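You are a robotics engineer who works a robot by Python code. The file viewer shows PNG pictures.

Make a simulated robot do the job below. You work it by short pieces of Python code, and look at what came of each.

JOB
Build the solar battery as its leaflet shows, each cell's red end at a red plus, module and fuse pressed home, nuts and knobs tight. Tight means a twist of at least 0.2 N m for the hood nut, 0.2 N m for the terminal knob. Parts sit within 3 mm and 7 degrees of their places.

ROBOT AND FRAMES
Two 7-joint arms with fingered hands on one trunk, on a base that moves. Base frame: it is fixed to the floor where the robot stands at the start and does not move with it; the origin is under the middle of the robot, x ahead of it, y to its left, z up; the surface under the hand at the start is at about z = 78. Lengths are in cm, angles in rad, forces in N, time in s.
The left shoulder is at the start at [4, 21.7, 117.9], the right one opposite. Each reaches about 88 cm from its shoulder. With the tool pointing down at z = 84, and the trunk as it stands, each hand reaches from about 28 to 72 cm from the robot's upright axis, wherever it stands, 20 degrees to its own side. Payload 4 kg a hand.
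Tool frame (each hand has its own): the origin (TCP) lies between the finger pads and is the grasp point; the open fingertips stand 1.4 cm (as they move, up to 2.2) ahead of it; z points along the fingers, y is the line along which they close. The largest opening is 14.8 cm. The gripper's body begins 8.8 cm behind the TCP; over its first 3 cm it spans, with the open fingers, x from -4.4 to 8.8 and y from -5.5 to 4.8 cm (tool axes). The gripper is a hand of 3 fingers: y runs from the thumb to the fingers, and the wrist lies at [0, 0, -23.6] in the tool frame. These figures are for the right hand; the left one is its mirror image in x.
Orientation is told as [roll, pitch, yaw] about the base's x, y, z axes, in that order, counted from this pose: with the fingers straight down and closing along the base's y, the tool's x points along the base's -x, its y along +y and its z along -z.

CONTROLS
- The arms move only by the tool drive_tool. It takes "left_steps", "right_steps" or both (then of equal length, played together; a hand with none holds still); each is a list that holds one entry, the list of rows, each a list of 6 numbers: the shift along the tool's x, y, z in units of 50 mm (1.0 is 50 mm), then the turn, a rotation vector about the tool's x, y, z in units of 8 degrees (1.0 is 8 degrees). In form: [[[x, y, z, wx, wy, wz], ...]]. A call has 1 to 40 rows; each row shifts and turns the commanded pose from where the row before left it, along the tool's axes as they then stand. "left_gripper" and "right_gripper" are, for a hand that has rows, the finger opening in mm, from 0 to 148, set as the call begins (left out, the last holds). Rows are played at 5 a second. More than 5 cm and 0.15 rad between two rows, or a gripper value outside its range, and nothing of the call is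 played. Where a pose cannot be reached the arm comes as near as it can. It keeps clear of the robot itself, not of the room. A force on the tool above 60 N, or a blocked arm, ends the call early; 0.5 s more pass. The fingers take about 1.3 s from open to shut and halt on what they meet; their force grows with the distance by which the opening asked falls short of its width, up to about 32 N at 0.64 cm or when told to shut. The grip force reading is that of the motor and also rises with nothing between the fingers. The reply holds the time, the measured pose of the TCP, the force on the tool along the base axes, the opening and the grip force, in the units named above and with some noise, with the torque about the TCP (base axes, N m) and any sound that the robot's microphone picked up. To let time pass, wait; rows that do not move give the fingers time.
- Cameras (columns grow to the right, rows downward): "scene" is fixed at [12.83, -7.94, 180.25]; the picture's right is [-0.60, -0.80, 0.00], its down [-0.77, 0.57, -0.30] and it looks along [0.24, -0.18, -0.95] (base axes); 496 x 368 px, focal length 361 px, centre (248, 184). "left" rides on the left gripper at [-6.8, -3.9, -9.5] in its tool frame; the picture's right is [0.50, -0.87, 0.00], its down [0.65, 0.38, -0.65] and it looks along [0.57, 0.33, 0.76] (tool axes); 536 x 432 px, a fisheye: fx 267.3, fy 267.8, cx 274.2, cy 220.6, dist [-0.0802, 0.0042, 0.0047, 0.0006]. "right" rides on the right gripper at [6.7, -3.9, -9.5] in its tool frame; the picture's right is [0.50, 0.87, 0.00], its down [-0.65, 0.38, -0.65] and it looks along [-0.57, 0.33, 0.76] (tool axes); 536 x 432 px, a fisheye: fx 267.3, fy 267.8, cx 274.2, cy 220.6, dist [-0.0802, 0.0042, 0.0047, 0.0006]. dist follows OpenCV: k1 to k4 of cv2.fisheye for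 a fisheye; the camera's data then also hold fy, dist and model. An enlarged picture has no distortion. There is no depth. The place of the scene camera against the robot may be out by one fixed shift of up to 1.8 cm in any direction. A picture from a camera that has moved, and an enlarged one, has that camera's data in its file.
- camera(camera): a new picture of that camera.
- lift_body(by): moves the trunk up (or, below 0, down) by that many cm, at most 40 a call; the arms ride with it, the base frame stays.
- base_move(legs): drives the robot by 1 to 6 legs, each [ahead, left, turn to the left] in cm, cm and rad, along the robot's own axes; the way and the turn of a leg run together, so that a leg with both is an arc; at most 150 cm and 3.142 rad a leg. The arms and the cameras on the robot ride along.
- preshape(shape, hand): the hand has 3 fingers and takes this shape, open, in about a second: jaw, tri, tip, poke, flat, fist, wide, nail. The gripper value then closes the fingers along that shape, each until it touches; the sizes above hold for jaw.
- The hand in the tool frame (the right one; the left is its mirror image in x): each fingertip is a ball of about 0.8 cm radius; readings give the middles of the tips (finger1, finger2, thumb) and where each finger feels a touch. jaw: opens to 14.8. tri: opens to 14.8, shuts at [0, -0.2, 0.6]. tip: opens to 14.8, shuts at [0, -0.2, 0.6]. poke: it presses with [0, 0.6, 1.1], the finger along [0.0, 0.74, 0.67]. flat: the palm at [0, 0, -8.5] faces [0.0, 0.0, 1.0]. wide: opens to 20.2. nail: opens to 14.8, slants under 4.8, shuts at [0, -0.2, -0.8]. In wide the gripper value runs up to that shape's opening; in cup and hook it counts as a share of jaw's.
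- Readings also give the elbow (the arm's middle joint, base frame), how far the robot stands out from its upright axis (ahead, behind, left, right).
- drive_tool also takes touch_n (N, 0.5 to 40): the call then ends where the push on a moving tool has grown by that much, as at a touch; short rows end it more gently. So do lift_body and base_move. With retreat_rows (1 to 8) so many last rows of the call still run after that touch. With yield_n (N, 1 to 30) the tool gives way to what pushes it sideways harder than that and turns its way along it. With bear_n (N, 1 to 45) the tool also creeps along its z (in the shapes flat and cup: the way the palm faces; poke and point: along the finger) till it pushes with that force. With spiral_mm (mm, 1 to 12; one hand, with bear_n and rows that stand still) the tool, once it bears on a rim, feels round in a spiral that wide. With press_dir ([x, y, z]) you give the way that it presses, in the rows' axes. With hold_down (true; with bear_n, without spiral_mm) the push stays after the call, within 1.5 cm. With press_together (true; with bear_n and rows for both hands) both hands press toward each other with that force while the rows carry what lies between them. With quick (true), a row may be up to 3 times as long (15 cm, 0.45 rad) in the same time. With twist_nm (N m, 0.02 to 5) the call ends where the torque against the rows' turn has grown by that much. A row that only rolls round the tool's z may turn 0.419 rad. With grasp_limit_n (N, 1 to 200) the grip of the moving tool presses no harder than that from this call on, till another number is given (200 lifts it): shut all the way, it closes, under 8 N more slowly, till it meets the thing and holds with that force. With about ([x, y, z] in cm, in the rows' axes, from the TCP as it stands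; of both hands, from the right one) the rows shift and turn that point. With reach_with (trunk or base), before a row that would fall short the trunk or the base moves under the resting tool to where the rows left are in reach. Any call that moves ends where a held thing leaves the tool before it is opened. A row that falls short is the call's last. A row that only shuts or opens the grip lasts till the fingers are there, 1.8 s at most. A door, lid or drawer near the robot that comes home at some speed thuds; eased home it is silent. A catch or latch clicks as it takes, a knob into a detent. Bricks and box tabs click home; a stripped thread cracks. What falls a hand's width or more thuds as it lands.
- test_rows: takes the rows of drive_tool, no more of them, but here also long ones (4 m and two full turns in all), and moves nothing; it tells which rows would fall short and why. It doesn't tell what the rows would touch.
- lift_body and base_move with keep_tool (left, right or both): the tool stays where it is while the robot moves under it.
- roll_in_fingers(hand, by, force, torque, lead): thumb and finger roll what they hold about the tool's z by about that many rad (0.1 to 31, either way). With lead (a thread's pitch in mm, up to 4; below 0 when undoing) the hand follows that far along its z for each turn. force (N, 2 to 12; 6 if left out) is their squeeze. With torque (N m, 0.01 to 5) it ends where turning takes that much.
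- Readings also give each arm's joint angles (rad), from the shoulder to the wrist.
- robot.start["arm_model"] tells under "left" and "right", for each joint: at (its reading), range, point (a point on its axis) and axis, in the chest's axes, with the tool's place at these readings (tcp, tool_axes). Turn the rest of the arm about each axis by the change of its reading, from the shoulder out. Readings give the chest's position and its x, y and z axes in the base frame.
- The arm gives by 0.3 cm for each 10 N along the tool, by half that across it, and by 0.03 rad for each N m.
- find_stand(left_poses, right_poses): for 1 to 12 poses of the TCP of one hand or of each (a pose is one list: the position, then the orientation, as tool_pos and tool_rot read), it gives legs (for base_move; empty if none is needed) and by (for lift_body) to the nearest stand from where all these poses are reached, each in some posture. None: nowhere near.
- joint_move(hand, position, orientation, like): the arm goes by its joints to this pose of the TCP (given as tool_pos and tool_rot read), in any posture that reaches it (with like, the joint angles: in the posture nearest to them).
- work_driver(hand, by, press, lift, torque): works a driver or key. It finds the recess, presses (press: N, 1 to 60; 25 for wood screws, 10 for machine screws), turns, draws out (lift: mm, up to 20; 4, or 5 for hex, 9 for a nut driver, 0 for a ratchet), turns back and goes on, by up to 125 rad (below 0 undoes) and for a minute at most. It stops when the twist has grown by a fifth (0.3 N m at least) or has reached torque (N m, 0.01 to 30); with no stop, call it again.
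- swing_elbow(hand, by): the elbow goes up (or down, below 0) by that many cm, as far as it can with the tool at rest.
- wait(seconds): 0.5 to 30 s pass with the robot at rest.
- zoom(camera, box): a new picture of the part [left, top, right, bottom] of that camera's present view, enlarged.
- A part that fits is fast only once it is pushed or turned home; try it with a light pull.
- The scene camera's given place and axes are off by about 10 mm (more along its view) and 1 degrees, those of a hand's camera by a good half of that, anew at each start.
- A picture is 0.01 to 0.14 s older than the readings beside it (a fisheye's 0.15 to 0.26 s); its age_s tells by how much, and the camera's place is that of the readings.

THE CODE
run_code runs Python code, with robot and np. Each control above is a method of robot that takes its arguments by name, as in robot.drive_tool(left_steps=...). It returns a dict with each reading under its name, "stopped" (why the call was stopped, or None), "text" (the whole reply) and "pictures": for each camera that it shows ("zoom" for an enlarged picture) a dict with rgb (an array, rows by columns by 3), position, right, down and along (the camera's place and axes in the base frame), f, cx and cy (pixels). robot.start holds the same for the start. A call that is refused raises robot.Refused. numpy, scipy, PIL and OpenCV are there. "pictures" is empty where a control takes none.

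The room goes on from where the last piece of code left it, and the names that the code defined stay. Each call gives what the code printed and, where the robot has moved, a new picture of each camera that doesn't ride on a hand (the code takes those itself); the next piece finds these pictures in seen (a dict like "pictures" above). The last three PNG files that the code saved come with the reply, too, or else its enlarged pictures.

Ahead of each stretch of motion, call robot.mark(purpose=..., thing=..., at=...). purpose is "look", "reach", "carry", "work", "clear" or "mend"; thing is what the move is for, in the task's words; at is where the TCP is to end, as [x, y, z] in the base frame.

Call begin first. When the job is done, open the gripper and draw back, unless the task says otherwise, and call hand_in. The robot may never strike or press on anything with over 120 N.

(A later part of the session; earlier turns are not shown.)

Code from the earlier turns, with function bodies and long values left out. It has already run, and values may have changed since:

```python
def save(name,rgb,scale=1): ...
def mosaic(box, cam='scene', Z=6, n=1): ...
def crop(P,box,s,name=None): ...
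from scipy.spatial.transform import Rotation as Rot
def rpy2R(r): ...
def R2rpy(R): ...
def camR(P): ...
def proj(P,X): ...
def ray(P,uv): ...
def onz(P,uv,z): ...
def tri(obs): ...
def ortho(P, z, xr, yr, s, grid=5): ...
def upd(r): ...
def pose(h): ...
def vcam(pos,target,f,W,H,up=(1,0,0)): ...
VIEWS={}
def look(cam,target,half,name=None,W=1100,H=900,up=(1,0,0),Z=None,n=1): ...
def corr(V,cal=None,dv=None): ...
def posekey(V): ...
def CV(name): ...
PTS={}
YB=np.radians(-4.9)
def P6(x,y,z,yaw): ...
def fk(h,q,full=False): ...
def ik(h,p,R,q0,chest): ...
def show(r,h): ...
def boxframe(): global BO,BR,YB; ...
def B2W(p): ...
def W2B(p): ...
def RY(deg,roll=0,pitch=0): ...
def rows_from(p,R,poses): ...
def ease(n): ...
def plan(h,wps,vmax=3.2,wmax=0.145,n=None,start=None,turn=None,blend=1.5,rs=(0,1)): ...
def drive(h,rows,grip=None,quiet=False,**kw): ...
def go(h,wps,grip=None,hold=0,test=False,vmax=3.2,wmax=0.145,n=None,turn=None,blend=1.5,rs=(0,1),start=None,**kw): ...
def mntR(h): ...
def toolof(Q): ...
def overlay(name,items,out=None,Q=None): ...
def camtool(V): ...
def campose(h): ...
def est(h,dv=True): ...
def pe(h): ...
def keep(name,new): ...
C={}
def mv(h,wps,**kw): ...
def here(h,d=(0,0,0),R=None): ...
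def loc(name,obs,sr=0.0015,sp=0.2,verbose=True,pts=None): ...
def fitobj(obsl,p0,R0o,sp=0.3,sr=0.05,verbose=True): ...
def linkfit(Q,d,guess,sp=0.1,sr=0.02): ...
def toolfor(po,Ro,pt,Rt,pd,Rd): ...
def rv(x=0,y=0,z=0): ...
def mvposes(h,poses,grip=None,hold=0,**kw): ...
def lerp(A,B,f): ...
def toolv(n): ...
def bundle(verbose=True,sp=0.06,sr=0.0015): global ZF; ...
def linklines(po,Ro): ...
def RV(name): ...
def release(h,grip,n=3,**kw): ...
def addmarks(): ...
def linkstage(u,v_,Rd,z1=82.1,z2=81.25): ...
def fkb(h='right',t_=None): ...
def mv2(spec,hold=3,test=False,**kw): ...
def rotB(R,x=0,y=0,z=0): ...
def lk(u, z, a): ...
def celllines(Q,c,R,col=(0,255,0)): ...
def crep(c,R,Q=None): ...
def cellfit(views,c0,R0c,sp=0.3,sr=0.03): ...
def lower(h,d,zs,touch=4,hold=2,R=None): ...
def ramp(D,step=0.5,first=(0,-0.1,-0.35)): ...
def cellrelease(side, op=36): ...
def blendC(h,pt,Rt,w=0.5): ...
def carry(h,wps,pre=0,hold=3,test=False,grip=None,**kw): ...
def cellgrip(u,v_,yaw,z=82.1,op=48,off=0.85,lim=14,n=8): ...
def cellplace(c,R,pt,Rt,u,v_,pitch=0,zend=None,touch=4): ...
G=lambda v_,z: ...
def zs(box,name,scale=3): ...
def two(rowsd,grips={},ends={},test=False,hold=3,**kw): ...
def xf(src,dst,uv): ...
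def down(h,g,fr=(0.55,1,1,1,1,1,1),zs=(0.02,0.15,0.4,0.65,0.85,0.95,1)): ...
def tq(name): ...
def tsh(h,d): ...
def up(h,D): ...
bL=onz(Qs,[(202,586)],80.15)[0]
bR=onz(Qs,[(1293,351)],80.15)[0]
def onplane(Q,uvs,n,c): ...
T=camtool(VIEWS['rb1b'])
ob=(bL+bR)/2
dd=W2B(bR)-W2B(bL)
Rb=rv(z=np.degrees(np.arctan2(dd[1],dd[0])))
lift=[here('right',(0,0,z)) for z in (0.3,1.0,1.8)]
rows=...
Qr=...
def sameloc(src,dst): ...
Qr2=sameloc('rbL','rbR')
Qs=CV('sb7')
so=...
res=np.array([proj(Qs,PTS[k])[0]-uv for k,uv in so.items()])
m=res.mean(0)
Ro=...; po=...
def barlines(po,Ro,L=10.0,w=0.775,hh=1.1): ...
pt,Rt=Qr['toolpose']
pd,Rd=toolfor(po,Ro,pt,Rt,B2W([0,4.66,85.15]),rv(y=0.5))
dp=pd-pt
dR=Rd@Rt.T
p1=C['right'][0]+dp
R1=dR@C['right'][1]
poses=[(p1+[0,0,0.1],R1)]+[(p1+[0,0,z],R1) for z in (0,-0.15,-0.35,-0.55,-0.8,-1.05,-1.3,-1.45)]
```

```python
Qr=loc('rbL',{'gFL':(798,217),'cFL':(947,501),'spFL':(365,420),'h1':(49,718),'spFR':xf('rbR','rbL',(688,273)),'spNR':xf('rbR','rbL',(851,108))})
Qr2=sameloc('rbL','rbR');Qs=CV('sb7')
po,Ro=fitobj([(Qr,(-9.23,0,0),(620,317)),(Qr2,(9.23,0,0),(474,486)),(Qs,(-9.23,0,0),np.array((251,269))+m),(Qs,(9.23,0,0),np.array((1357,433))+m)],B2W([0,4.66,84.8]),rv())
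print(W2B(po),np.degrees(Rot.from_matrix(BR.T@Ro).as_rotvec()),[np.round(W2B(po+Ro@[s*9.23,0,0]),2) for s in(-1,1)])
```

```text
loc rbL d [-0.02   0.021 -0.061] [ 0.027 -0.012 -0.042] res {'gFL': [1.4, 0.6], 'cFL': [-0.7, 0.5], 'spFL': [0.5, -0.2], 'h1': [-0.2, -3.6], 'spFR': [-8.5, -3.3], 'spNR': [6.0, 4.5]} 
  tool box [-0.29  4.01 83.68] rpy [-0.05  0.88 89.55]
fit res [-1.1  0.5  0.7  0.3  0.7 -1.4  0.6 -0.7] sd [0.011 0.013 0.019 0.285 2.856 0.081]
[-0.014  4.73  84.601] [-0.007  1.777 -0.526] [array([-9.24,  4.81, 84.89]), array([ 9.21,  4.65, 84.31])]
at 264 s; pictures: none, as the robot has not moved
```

```python
R1=rotB(C['right'][1],z=0.55,y=-0.3)
poses=[here('right',(0,-0.1,0.03),R1)]*2+[here('right',(0,-0.1,z),R1) for z in (-0.1,-0.3,-0.55,-0.8,-1.0)]
r=mvposes('right',poses,hold=3,touch_n=4)
V=look('right',B2W([-7,4.66,84.5]),6,'rbL',W=1100,H=900,up=(0,0,1),Z=5)
V=look('right',B2W([9.2,4.66,84.5]),3,'rbR',W=900,H=900,up=(0,0,1),Z=5)
V=look('scene',B2W([0,3,84]),12,'sb7',W=1500,H=1000,n=2)
```

```text
t=266.5 right pos [51.31, -22.06, 82.71] rot [ 0.11  0.97 85.26] F [0.6, -0.6, -0.3] T [-0.04, 0.01, -0.03] open 1.76 grip 7.7 stopped: None
   >> left_mean force: [0.22, 0.22, 0.03]
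   >> right_mean force: [0.65, -0.06, -0.08]
   >> right_touch: [[0.97, 0.25, -0.72], [-0.8, 0.17, -0.58], [0.04, -1.37, -0.75]]
   C [-0.3   3.93 82.73] meas [-0.41  4.05 82.76] rpy [ 0.09  0.99 89.97] tips [[1.03, 0.84, -0.9], [-0.89, 0.74, -0.86], [0.0, -2.04, -0.77]]
at 267 s; pictures: scene, rbL.png, rbR.png, sb7.png
```

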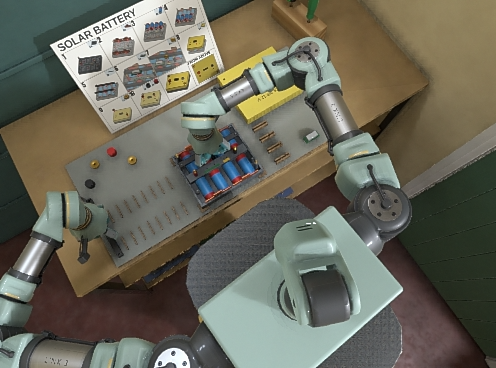

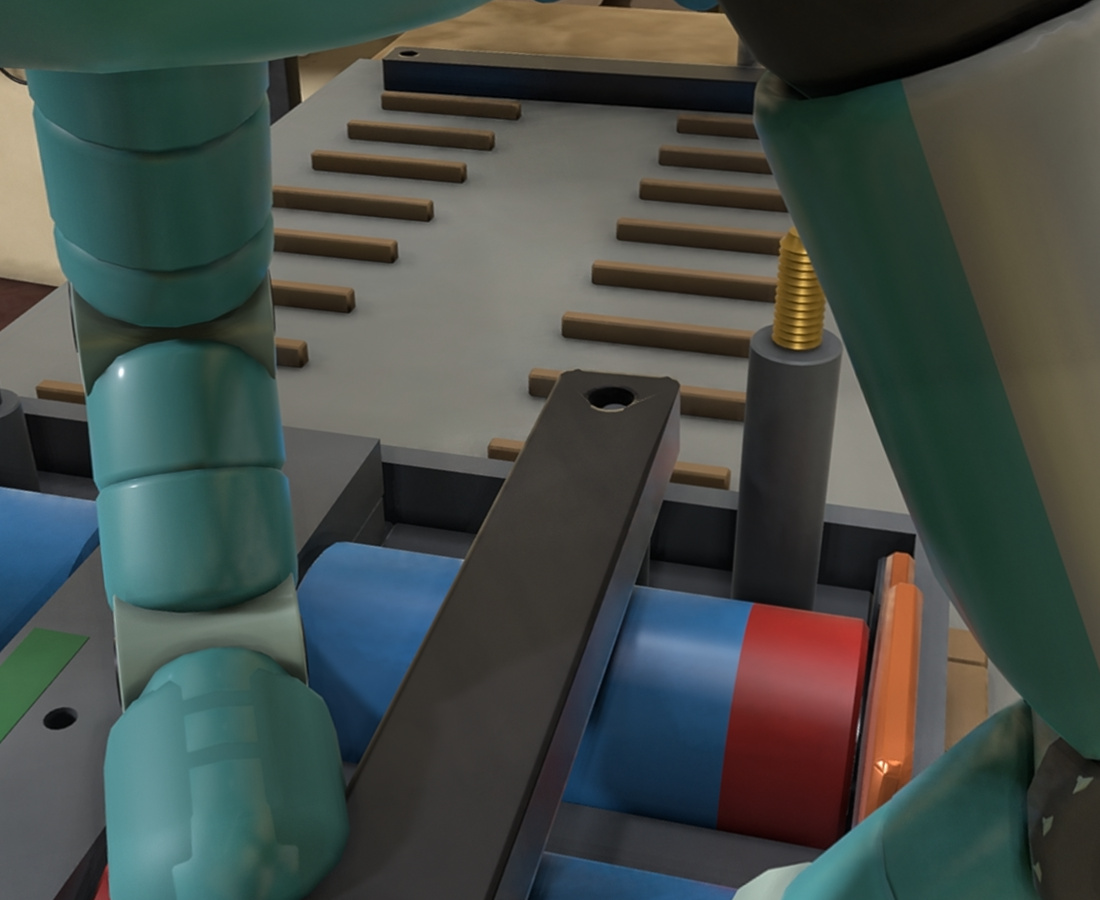

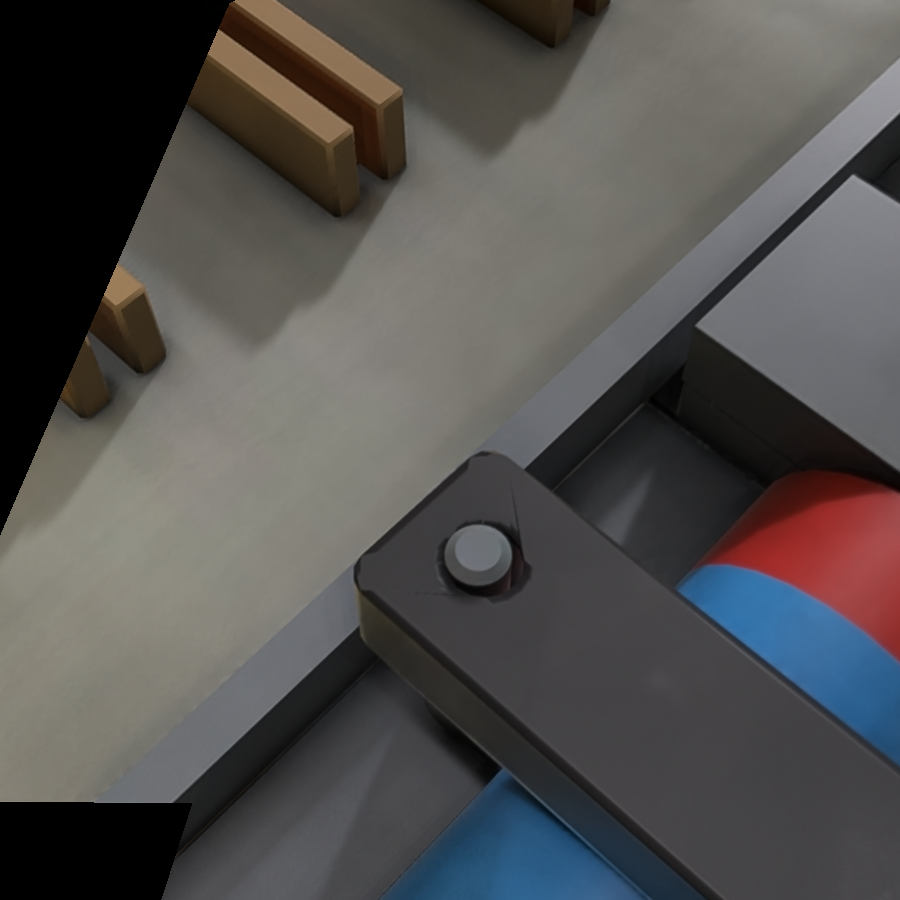

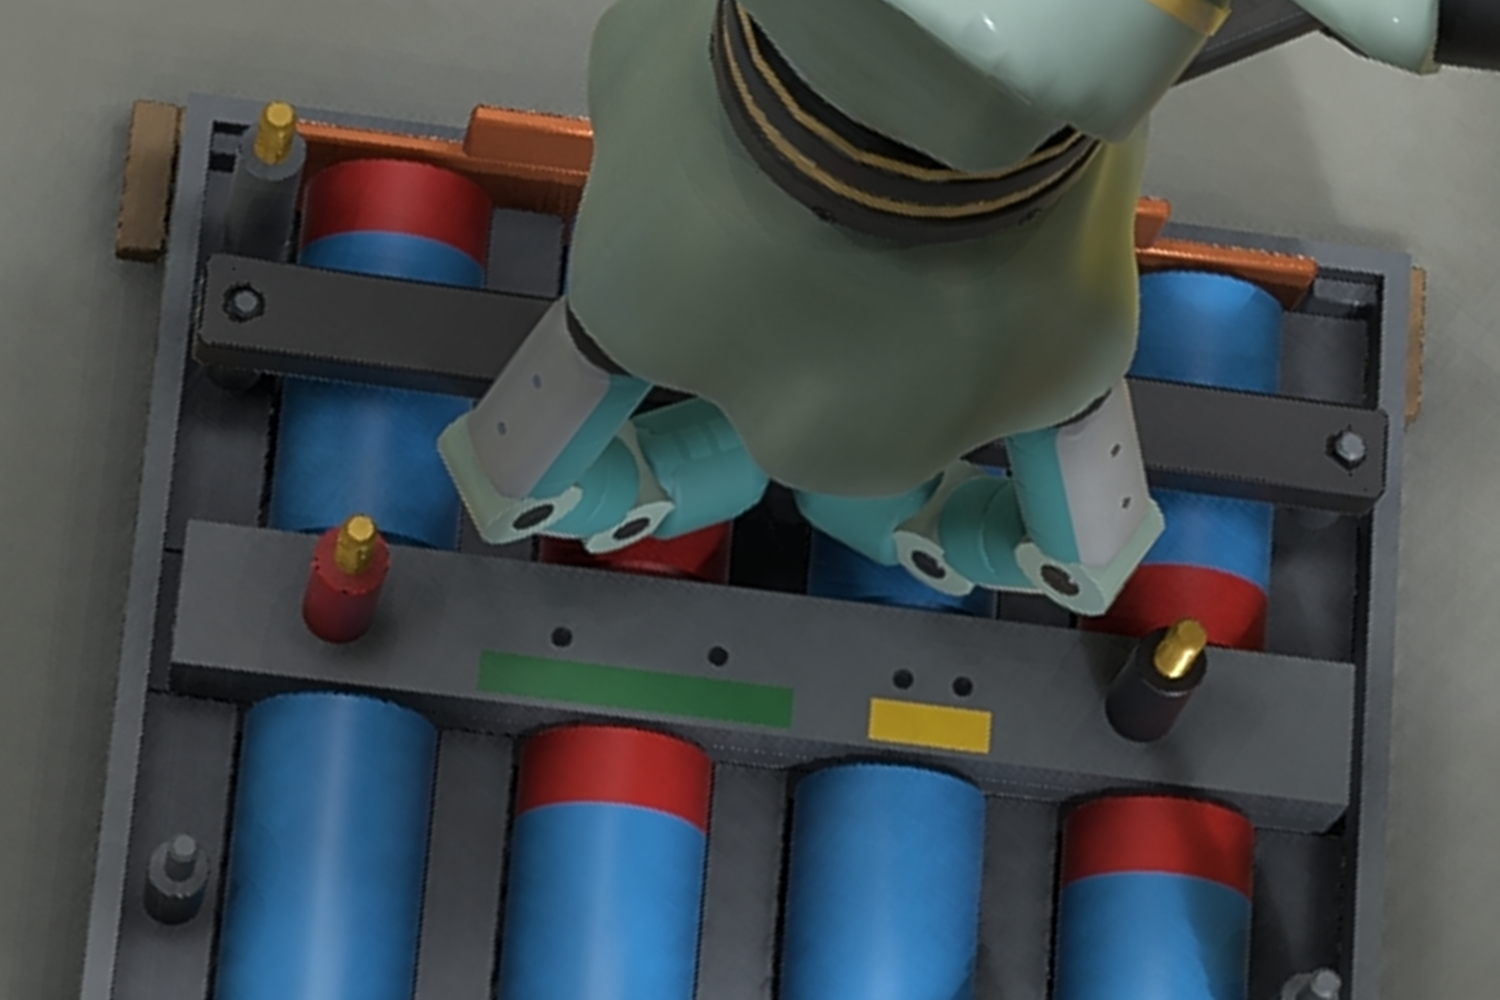

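```python
r=mvposes('right',[here('right',(0,0,-0.14))]*2)
robot.mark(purpose='clear',thing='bar',at=[float(x) for x in here('right',(0,0,6))[0]])
poses=[here('right',(0,0,z)) for z in (0,0,0.05,0.4,1.3,2.8,4.4,5.6)]
r=mvposes('right',poses,grip=26)
robot.mark(purpose='reach',thing='bar',at=[float(x) for x in B2W([-36.5,-0.6,79.1])])
r=upd(robot.preshape(shape='nail',hand='left'));show(r,'left')
endR=(B2W([29.25,-7.75,85.0]),RY(90))
rowsR=plan('right',[B2W([8,2,89.5]),B2W([24,-6,88]),endR],start=C['right'])
r=two({'right':rowsR,'left':[[0]*6]},grips={'left':28},ends={'right':endR,'left':C['left']})
V=look('left',B2W([-37,1.4,80.1]),12,'lb1',W=1400,H=1000,up=(0,0,1),Z=3)
V=look('left',PTS['barN'],4,'lb1b',W=800,H=800,up=(0,0,1),Z=5)
V=look('scene',B2W([0,2,83]),12,'sb7',W=1500,H=1100,n=2)
```

```text
t=267.1 right pos [51.29, -22.08, 82.57] rot [ 0.11  0.97 85.26] F [0.1, 0.1, 0.4] T [-0.02, -0.01, -0.01] open 1.76 grip 7.6 stopped: None
   >> right_touch: [[0.99, 0.23, -0.71], [-0.89, 0.22, -0.62], [-0.03, -1.41, -0.78]]
   C [-0.3   3.93 82.59] meas [-0.37  4.03 82.6 ] rpy [ 0.14  0.99 90.06] tips [[1.03, 0.84, -0.9], [-0.89, 0.74, -0.86], [0.0, -2.04, -0.77]]
t=269.9 right pos [51.18, -22.06, 88.13] rot [ 0.    0.86 85.26] F [0.3, 0.0, -0.1] T [0.01, 0.03, -0.03] open 2.57 grip 0.1 stopped: None
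   C [-0.3   3.93 88.19] meas [-0.35  3.95 88.15] rpy [-0.01  0.85 90.06] tips [[1.75, 1.0, -0.7], [-1.77, 1.08, -0.81], [0.05, -2.06, -0.76]]
t=270.8 left pos [49.57, 14.49, 84.1] rot [  0.    -0.11 176.59] F [0.4, 0.1, -0.5] T [0.0, 0.0, -0.01] open 13.93 grip 0.0 stopped: None
t=275.1 right pos [36.98, -50.7, 84.74] rot [ 0.17  0.06 85.31] F [0.2, -0.9, -0.4] T [-0.02, 0.0, 0.02] open 2.57 grip 0.0 stopped: None
   C [29.25 -7.75 85.  ] meas [29.27 -7.74 84.94] rpy [ 0.15  0.07 90.06] tips [[1.75, 1.0, -0.7], [-1.77, 1.08, -0.81], [0.05, -2.06, -0.76]] q [1.564, 1.393, -1.909, 2.267, -2.26, 1.56, 0.531]
t=275.1 left pos [49.57, 14.52, 84.13] rot [ -0.11  -0.11 176.59] F [-0.4, 0.1, 0.3] T [0.01, 0.01, 0.0] open 2.85 grip 0.1 stopped: None
   C [-36.22  -0.64  83.97] meas [-36.63  -0.73  84.08] rpy [ -0.03  -0.1  181.31] tips [[-1.87, 1.14, -0.73], [1.9, 1.11, -0.76], [0.04, -2.14, -0.72]] q [1.274, 0.92, -1.484, 1.929, -2.356, 1.803, 1.951]
   >> left_mean force: [0.15, -0.2, -0.1]
   >> right_mean force: [-0.31, -0.02, 0.12]
at 275 s; pictures: scene, lb1.png, lb1b.png, sb7.png
```

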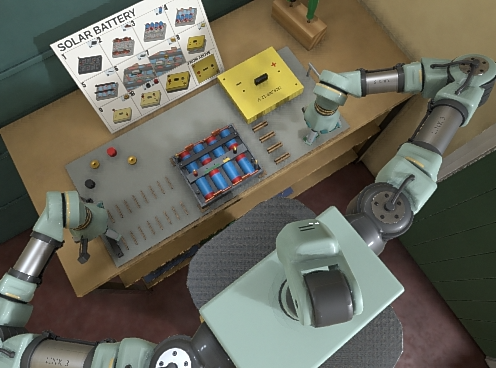

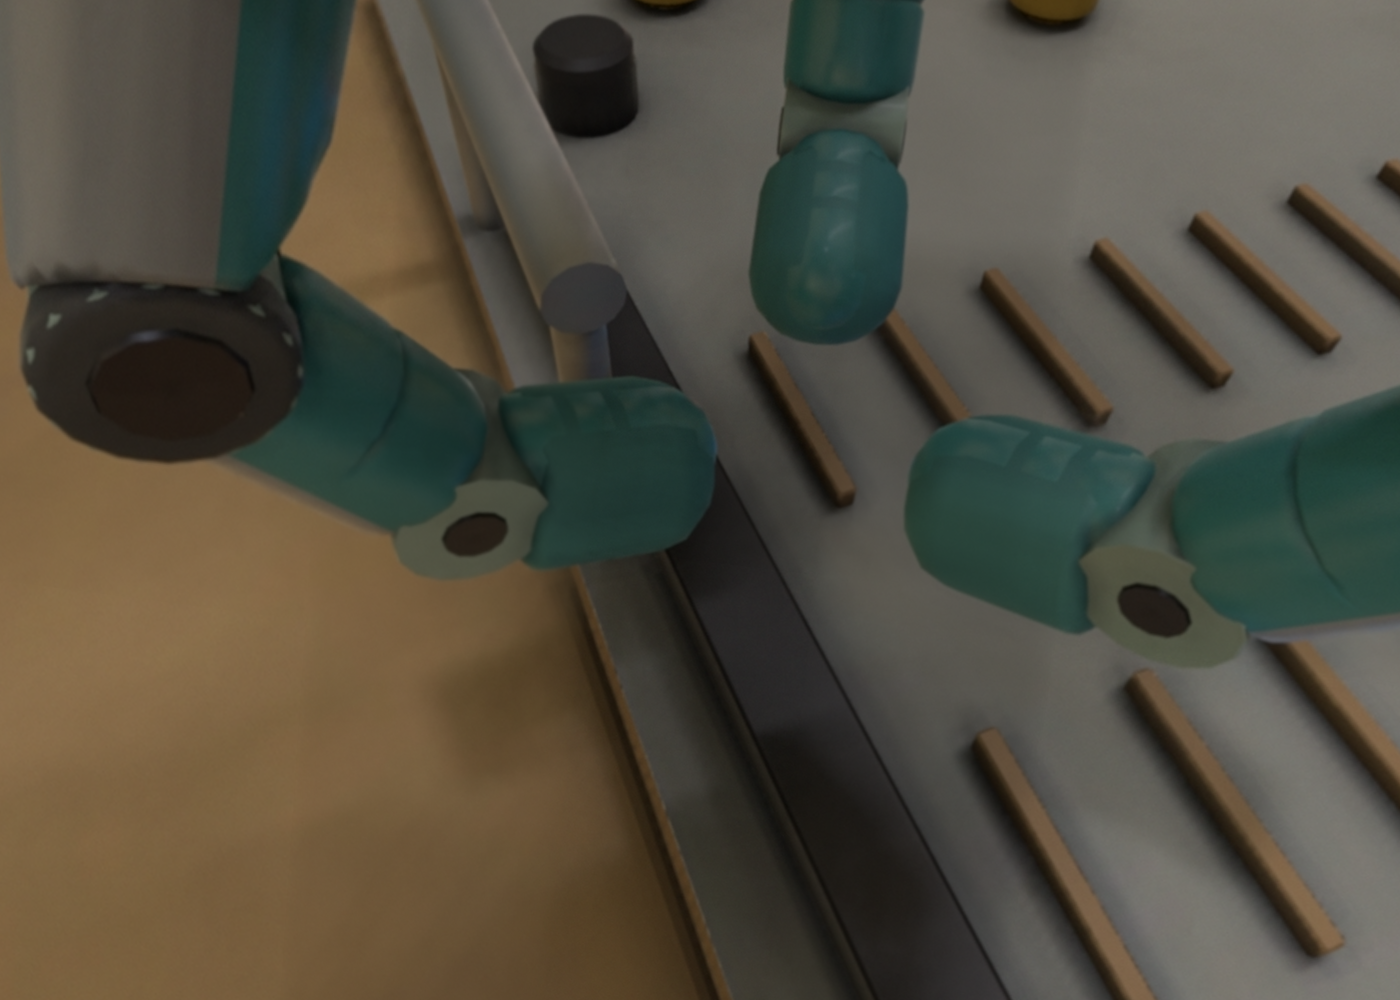

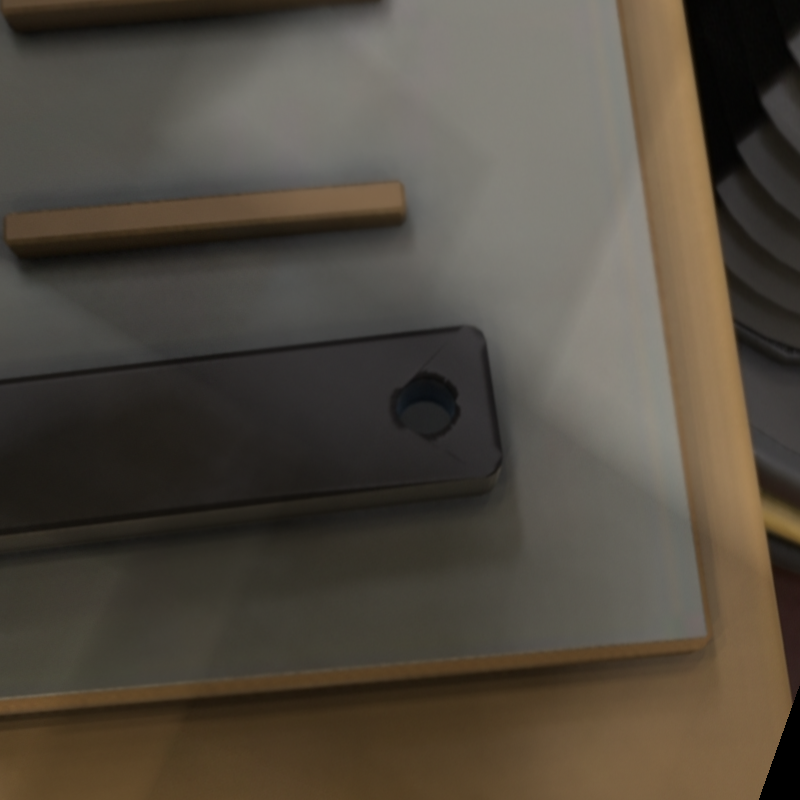

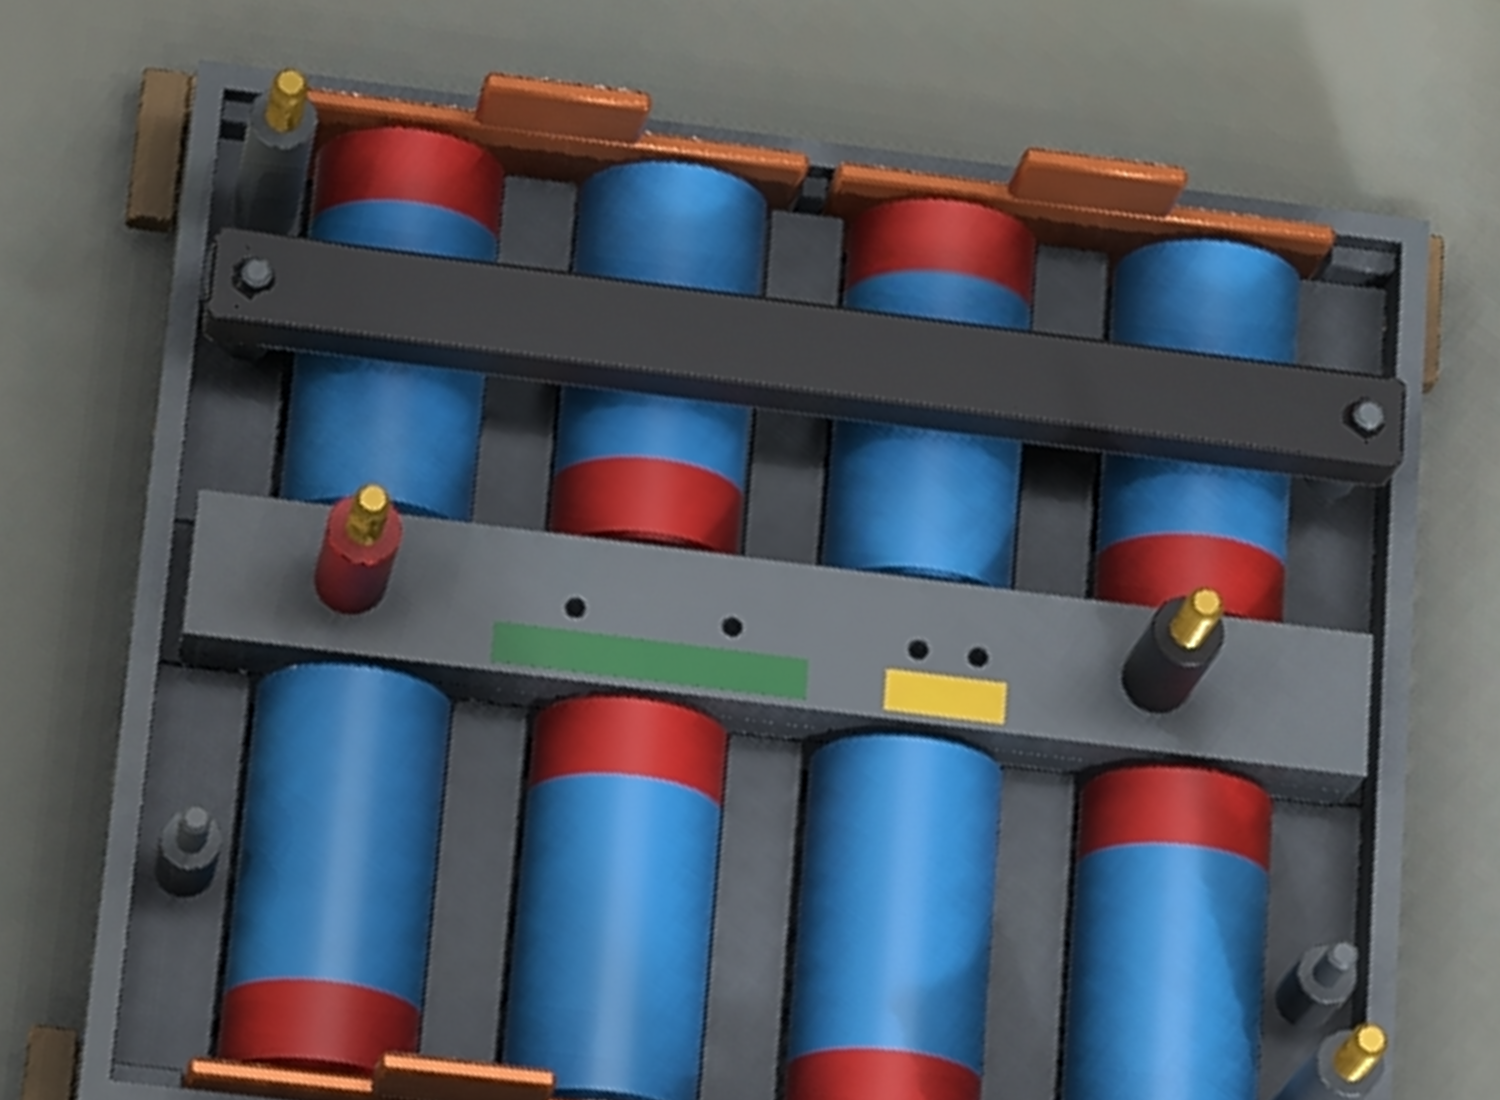

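```python
V=look('left',B2W([-30,16,80.5]),11,'lk1',W=1300,H=800,up=(0,0,1),Z=5)
V=look('scene',B2W([-37,0,82]),12,'sl1',W=1200,H=1200,n=2)
T=camtool(VIEWS['lb2']);print('leg foot in old tool frame',onz(T,[(277,245)],1.4))
```

```text
leg foot in old tool frame [[ 4.225 -1.785  1.4  ]]
at 275 s; pictures: lk1.png, sl1.png
```

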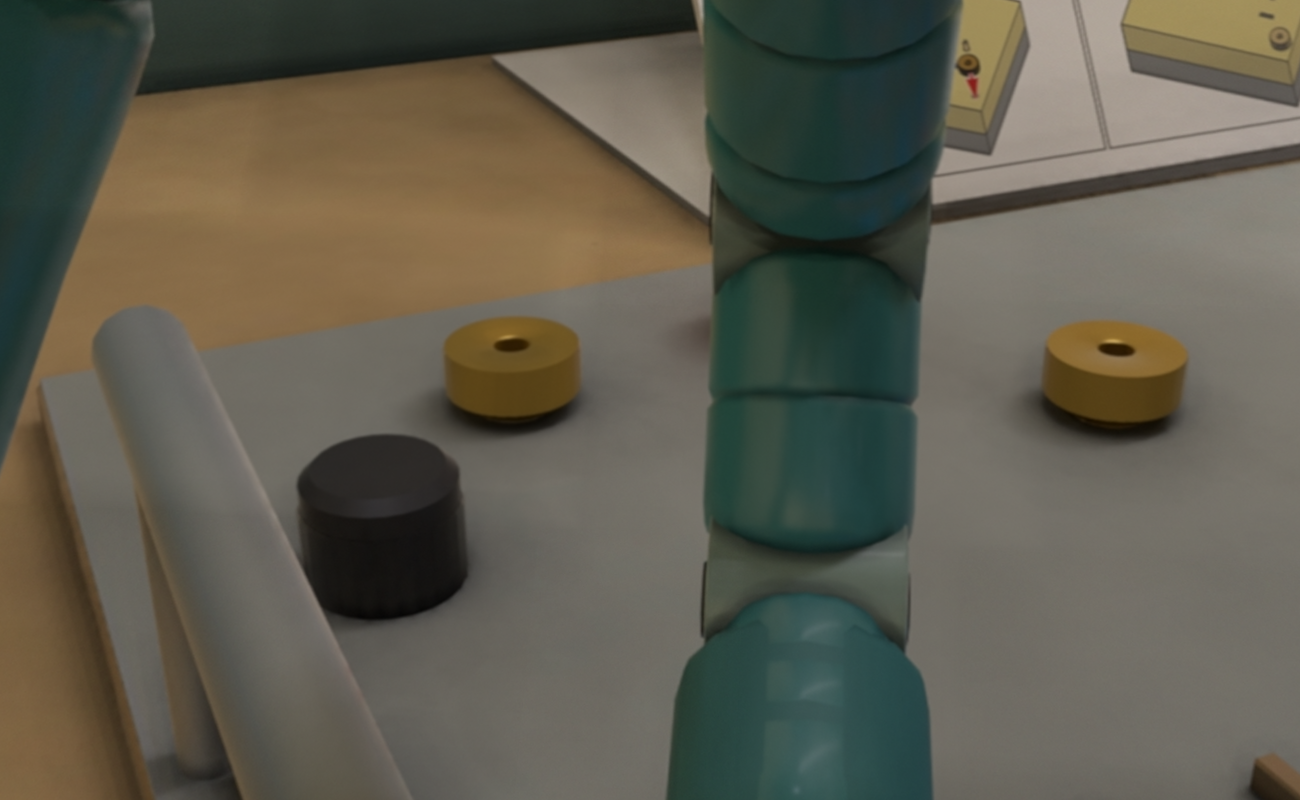

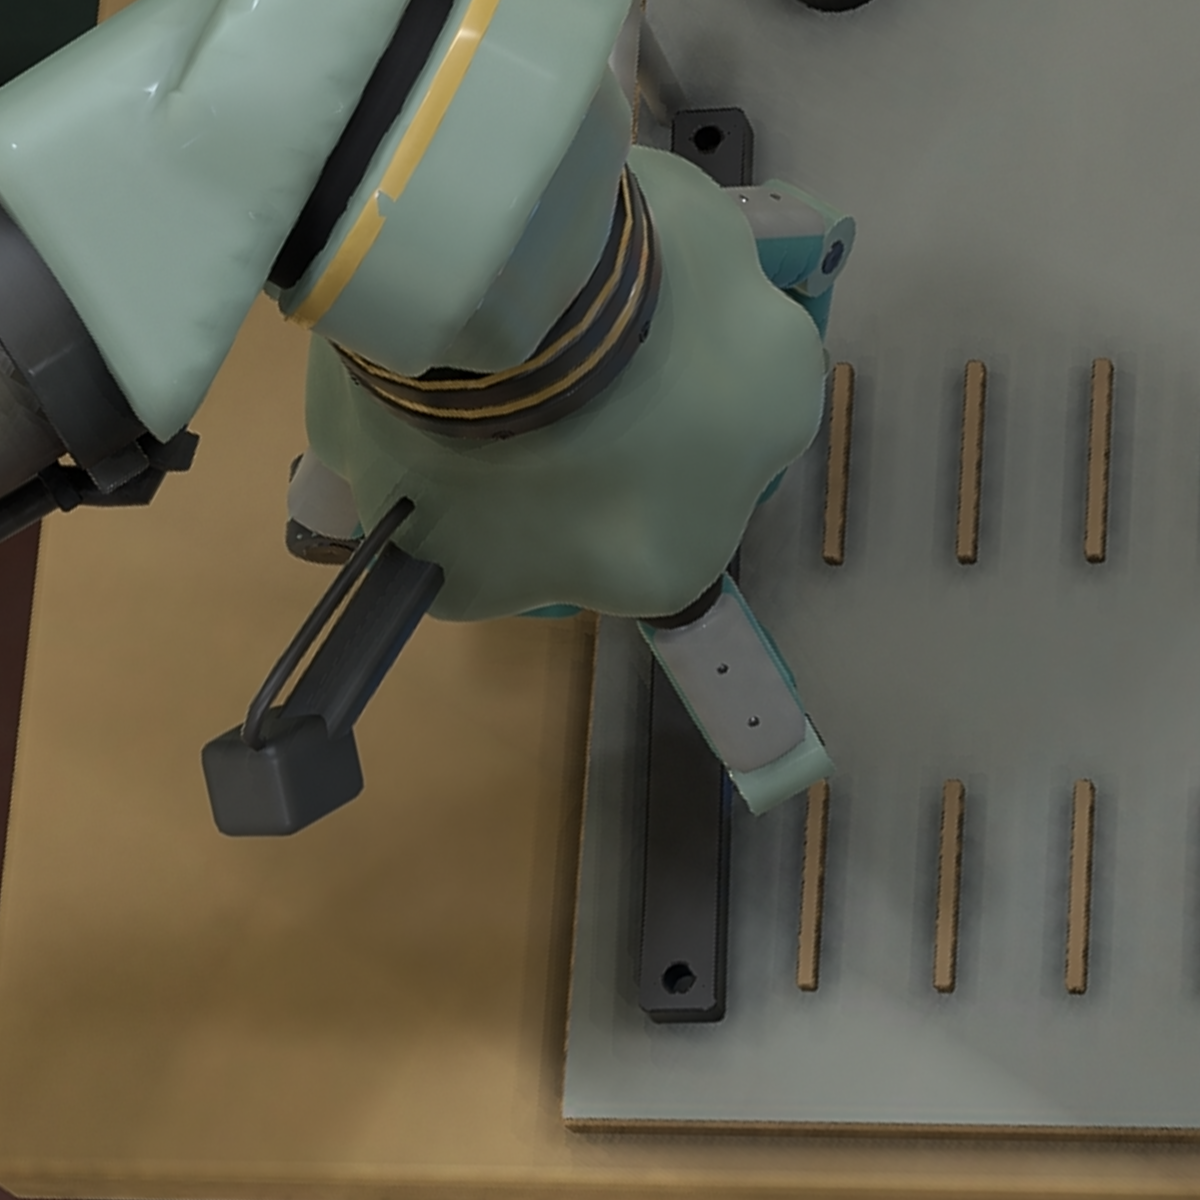

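```python
Qs=CV('sl1')
bN=onz(Qs,[(679,977)],80.15)[0];bF=onz(Qs,[(708,137)],80.15)[0];print(W2B(bN),W2B(bF),np.linalg.norm(bN-bF))
PTS['barN']=bN;PTS['barF']=bF
Ql=loc('lb1',{'barN':xf('lb1b','lb1',(426,405)),'nutA':xf('lk1','lb1',(1116,348)),'nutB':xf('lk1','lb1',(511,343)),'trNL':xf('lb1b','lb1',(707,636))},sp=0.4,sr=0.003)
dd=W2B(bF)-W2B(bN);ang=np.degrees(np.arctan2(dd[1],dd[0]));print(ang)
blendC('left',*Ql['toolpose'],w=0.9)
ub=lambda v: W2B(bN)[0]+dd[0]/dd[1]*(v-W2B(bN)[1])
gL=(B2W([ub(0.8)+0.55,0.8,79.2]),RY(ang+90));print(W2B(gL[0]))
p0=W2B(C['left'][0])
path=[(0.5,-0.6,83.8),(1,-0.6,83.2),(1,-0.55,82.6),(1,-0.3,82.05),(1,0.1,81.55),(1,0.5,81.1),(1,0.75,80.65),(1,0.8,80.2),(1,0.8,79.75),(1,0.8,79.4),(1,0.8,79.2)]
poses=[(B2W([p0[0]+(ub(v)+0.55-p0[0])*f,v,z]),lerp(C['left'],gL,f)[1]) for f,v,z in path]
r=mvposes('left',poses,hold=2,touch_n=4)
V=look('left',B2W([-37,0.8,80.1]),5,'lb2',W=1100,H=800,up=(0,0,1),Z=3)
```

```text
[-36.623  -7.944  80.15 ] [-37.251  10.541  80.15 ] 18.49576604605472
loc lb1 d [ 0.021 -0.578 -0.017] [0.055 0.036 0.114] res {'barN': [5.7, 0.1], 'nutA': [-0.4, 0.2], 'nutB': [-0.2, 0.0], 'trNL': [-2.2, -0.3]} 
  tool box [-36.05  -0.68  84.04] rpy [  0.    -0.13 181.41]
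91.94597686859635
   chain now [-36.07  -0.68  84.03]
[-36.37   0.8   79.2 ]
t=278.1 left pos [51.02, 14.83, 79.96] rot [ -0.11  -0.06 177.04] F [0.7, 1.0, 3.6] T [-0.01, 0.04, 0.04] open 2.74 grip 0.1 stopped: stopped in row 11 (left hand): the force on the tool changed by as much as was asked; the commanded pose now lies on the row's line, as far along as the tool got
   >> left_touch: [[-1.58, 0.5, -0.14], [1.56, 0.45, -0.09], -]
   C [-37.1    0.66  79.89] meas [-37.1    0.66  79.89] rpy [ -0.13  -0.07 181.78] tips [[-1.87, 1.14, -0.73], [1.83, 1.15, -0.83], [0.08, -2.2, -0.85]]
at 278 s; pictures: scene, lb2.png
```

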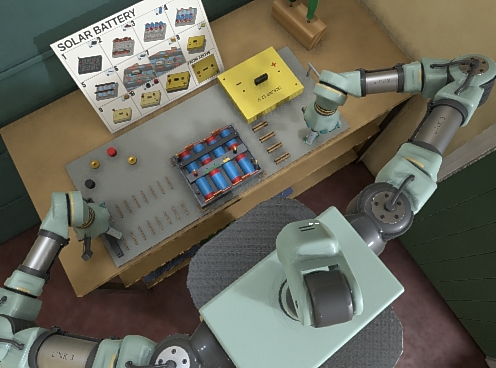

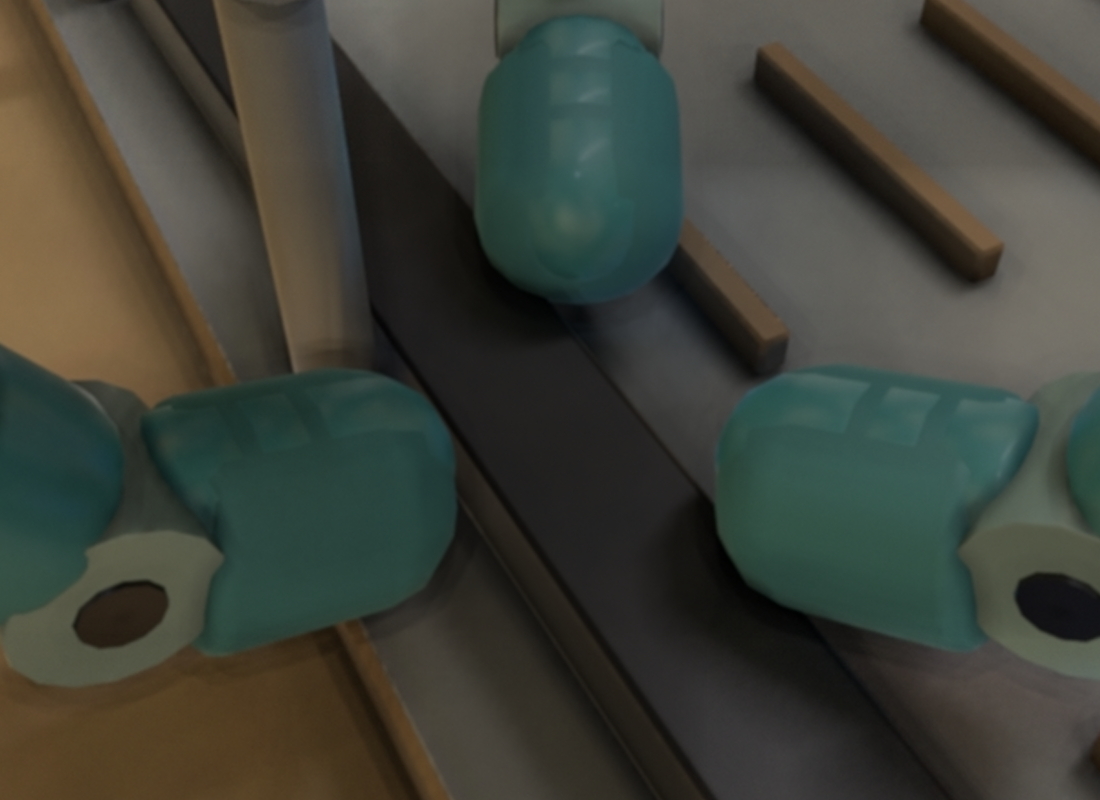

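```python
T=camtool(VIEWS['lb2']);print(np.round(onz(T,[(340,50),(700,490),(950,797),(378,315),(712,797)],-0.2),2))
poses=[here('left',d) for d in [(0.25,0,0.12),(0.45,0,0.08),(0.45,0,-0.2),(0.42,0,-0.5),(0.4,0,-0.72)]]
r=mvposes('left',poses,hold=2,touch_n=4)
V=look('left',B2W([-37,0.8,80.1]),5,'lb2',W=1100,H=800,up=(0,0,1),Z=3)
```

```text
[[ 6.23  0.27 -0.2 ]
 [-1.28  0.27 -0.2 ]
 [-4.48  0.27 -0.2 ]
 [ 2.01 -1.21 -0.2 ]
 [-3.62 -1.21 -0.2 ]]
t=279.9 left pos [51.0, 14.47, 79.13] rot [ -0.11  -0.06 177.04] F [-0.1, 0.2, -1.0] T [-0.02, 0.0, 0.03] open 2.82 grip 0.1 stopped: None
   >> left_mean force: [-0.38, -0.63, -0.17]
   >> right_mean force: [-0.05, -0.13, -0.09]
   C [-36.7    0.66  79.17] meas [-36.66   0.7   79.02] rpy [ -0.1   -0.18 181.8 ] tips [[-2.01, 1.09, -0.73], [1.81, 1.09, -0.85], [-0.09, -2.14, -0.84]]
at 280 s; pictures: scene, lb2.png
```

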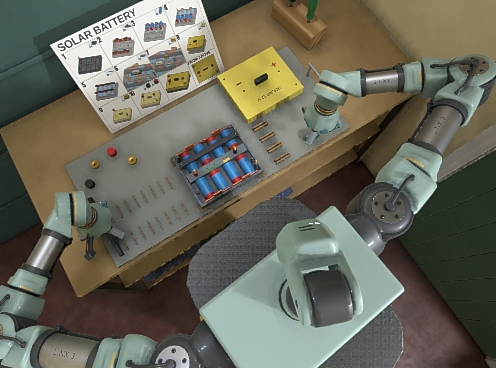

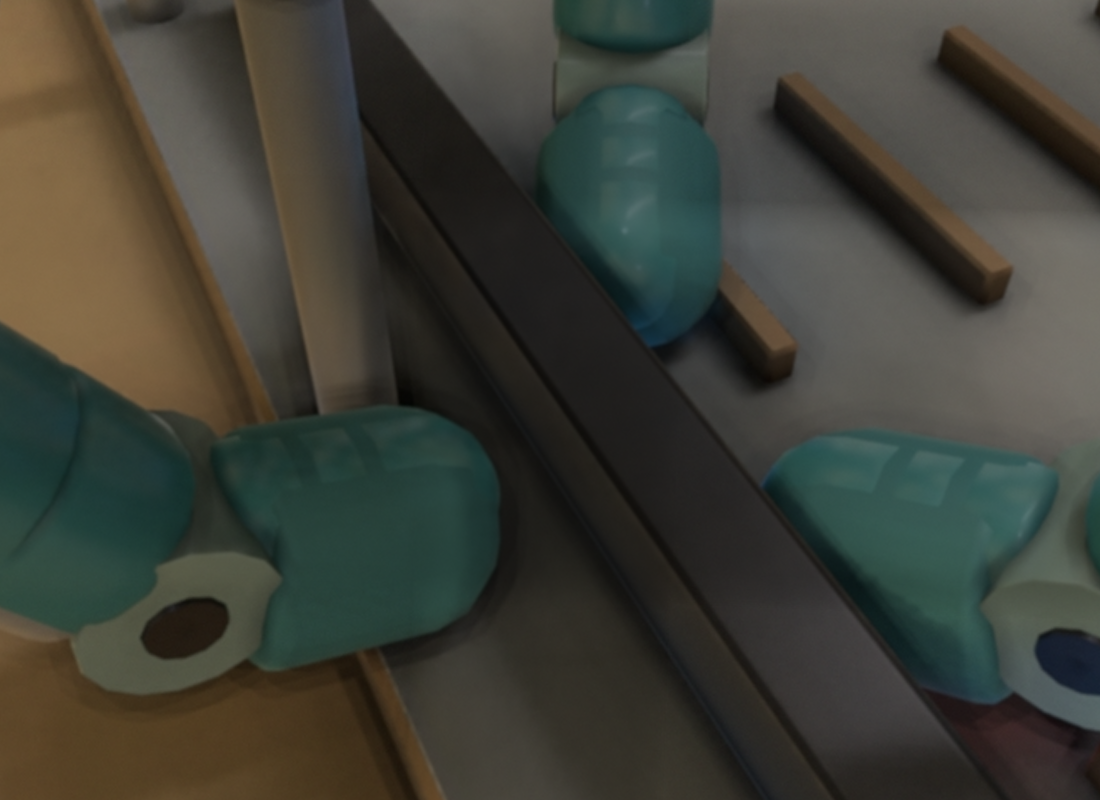

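```python
V=look('left',PTS['barN'],4,'lb1b',W=800,H=800,up=(0,0,1),Z=5)
V=look('scene',B2W([-37,0,82]),12,'sl1',W=1200,H=1200,n=2)
V=look('left',PTS['barF'],4,'lb1c',W=800,H=800,up=(0,0,1),Z=5)
```

```text
at 280 s; pictures: lb1b.png, sl1.png, lb1c.png
```

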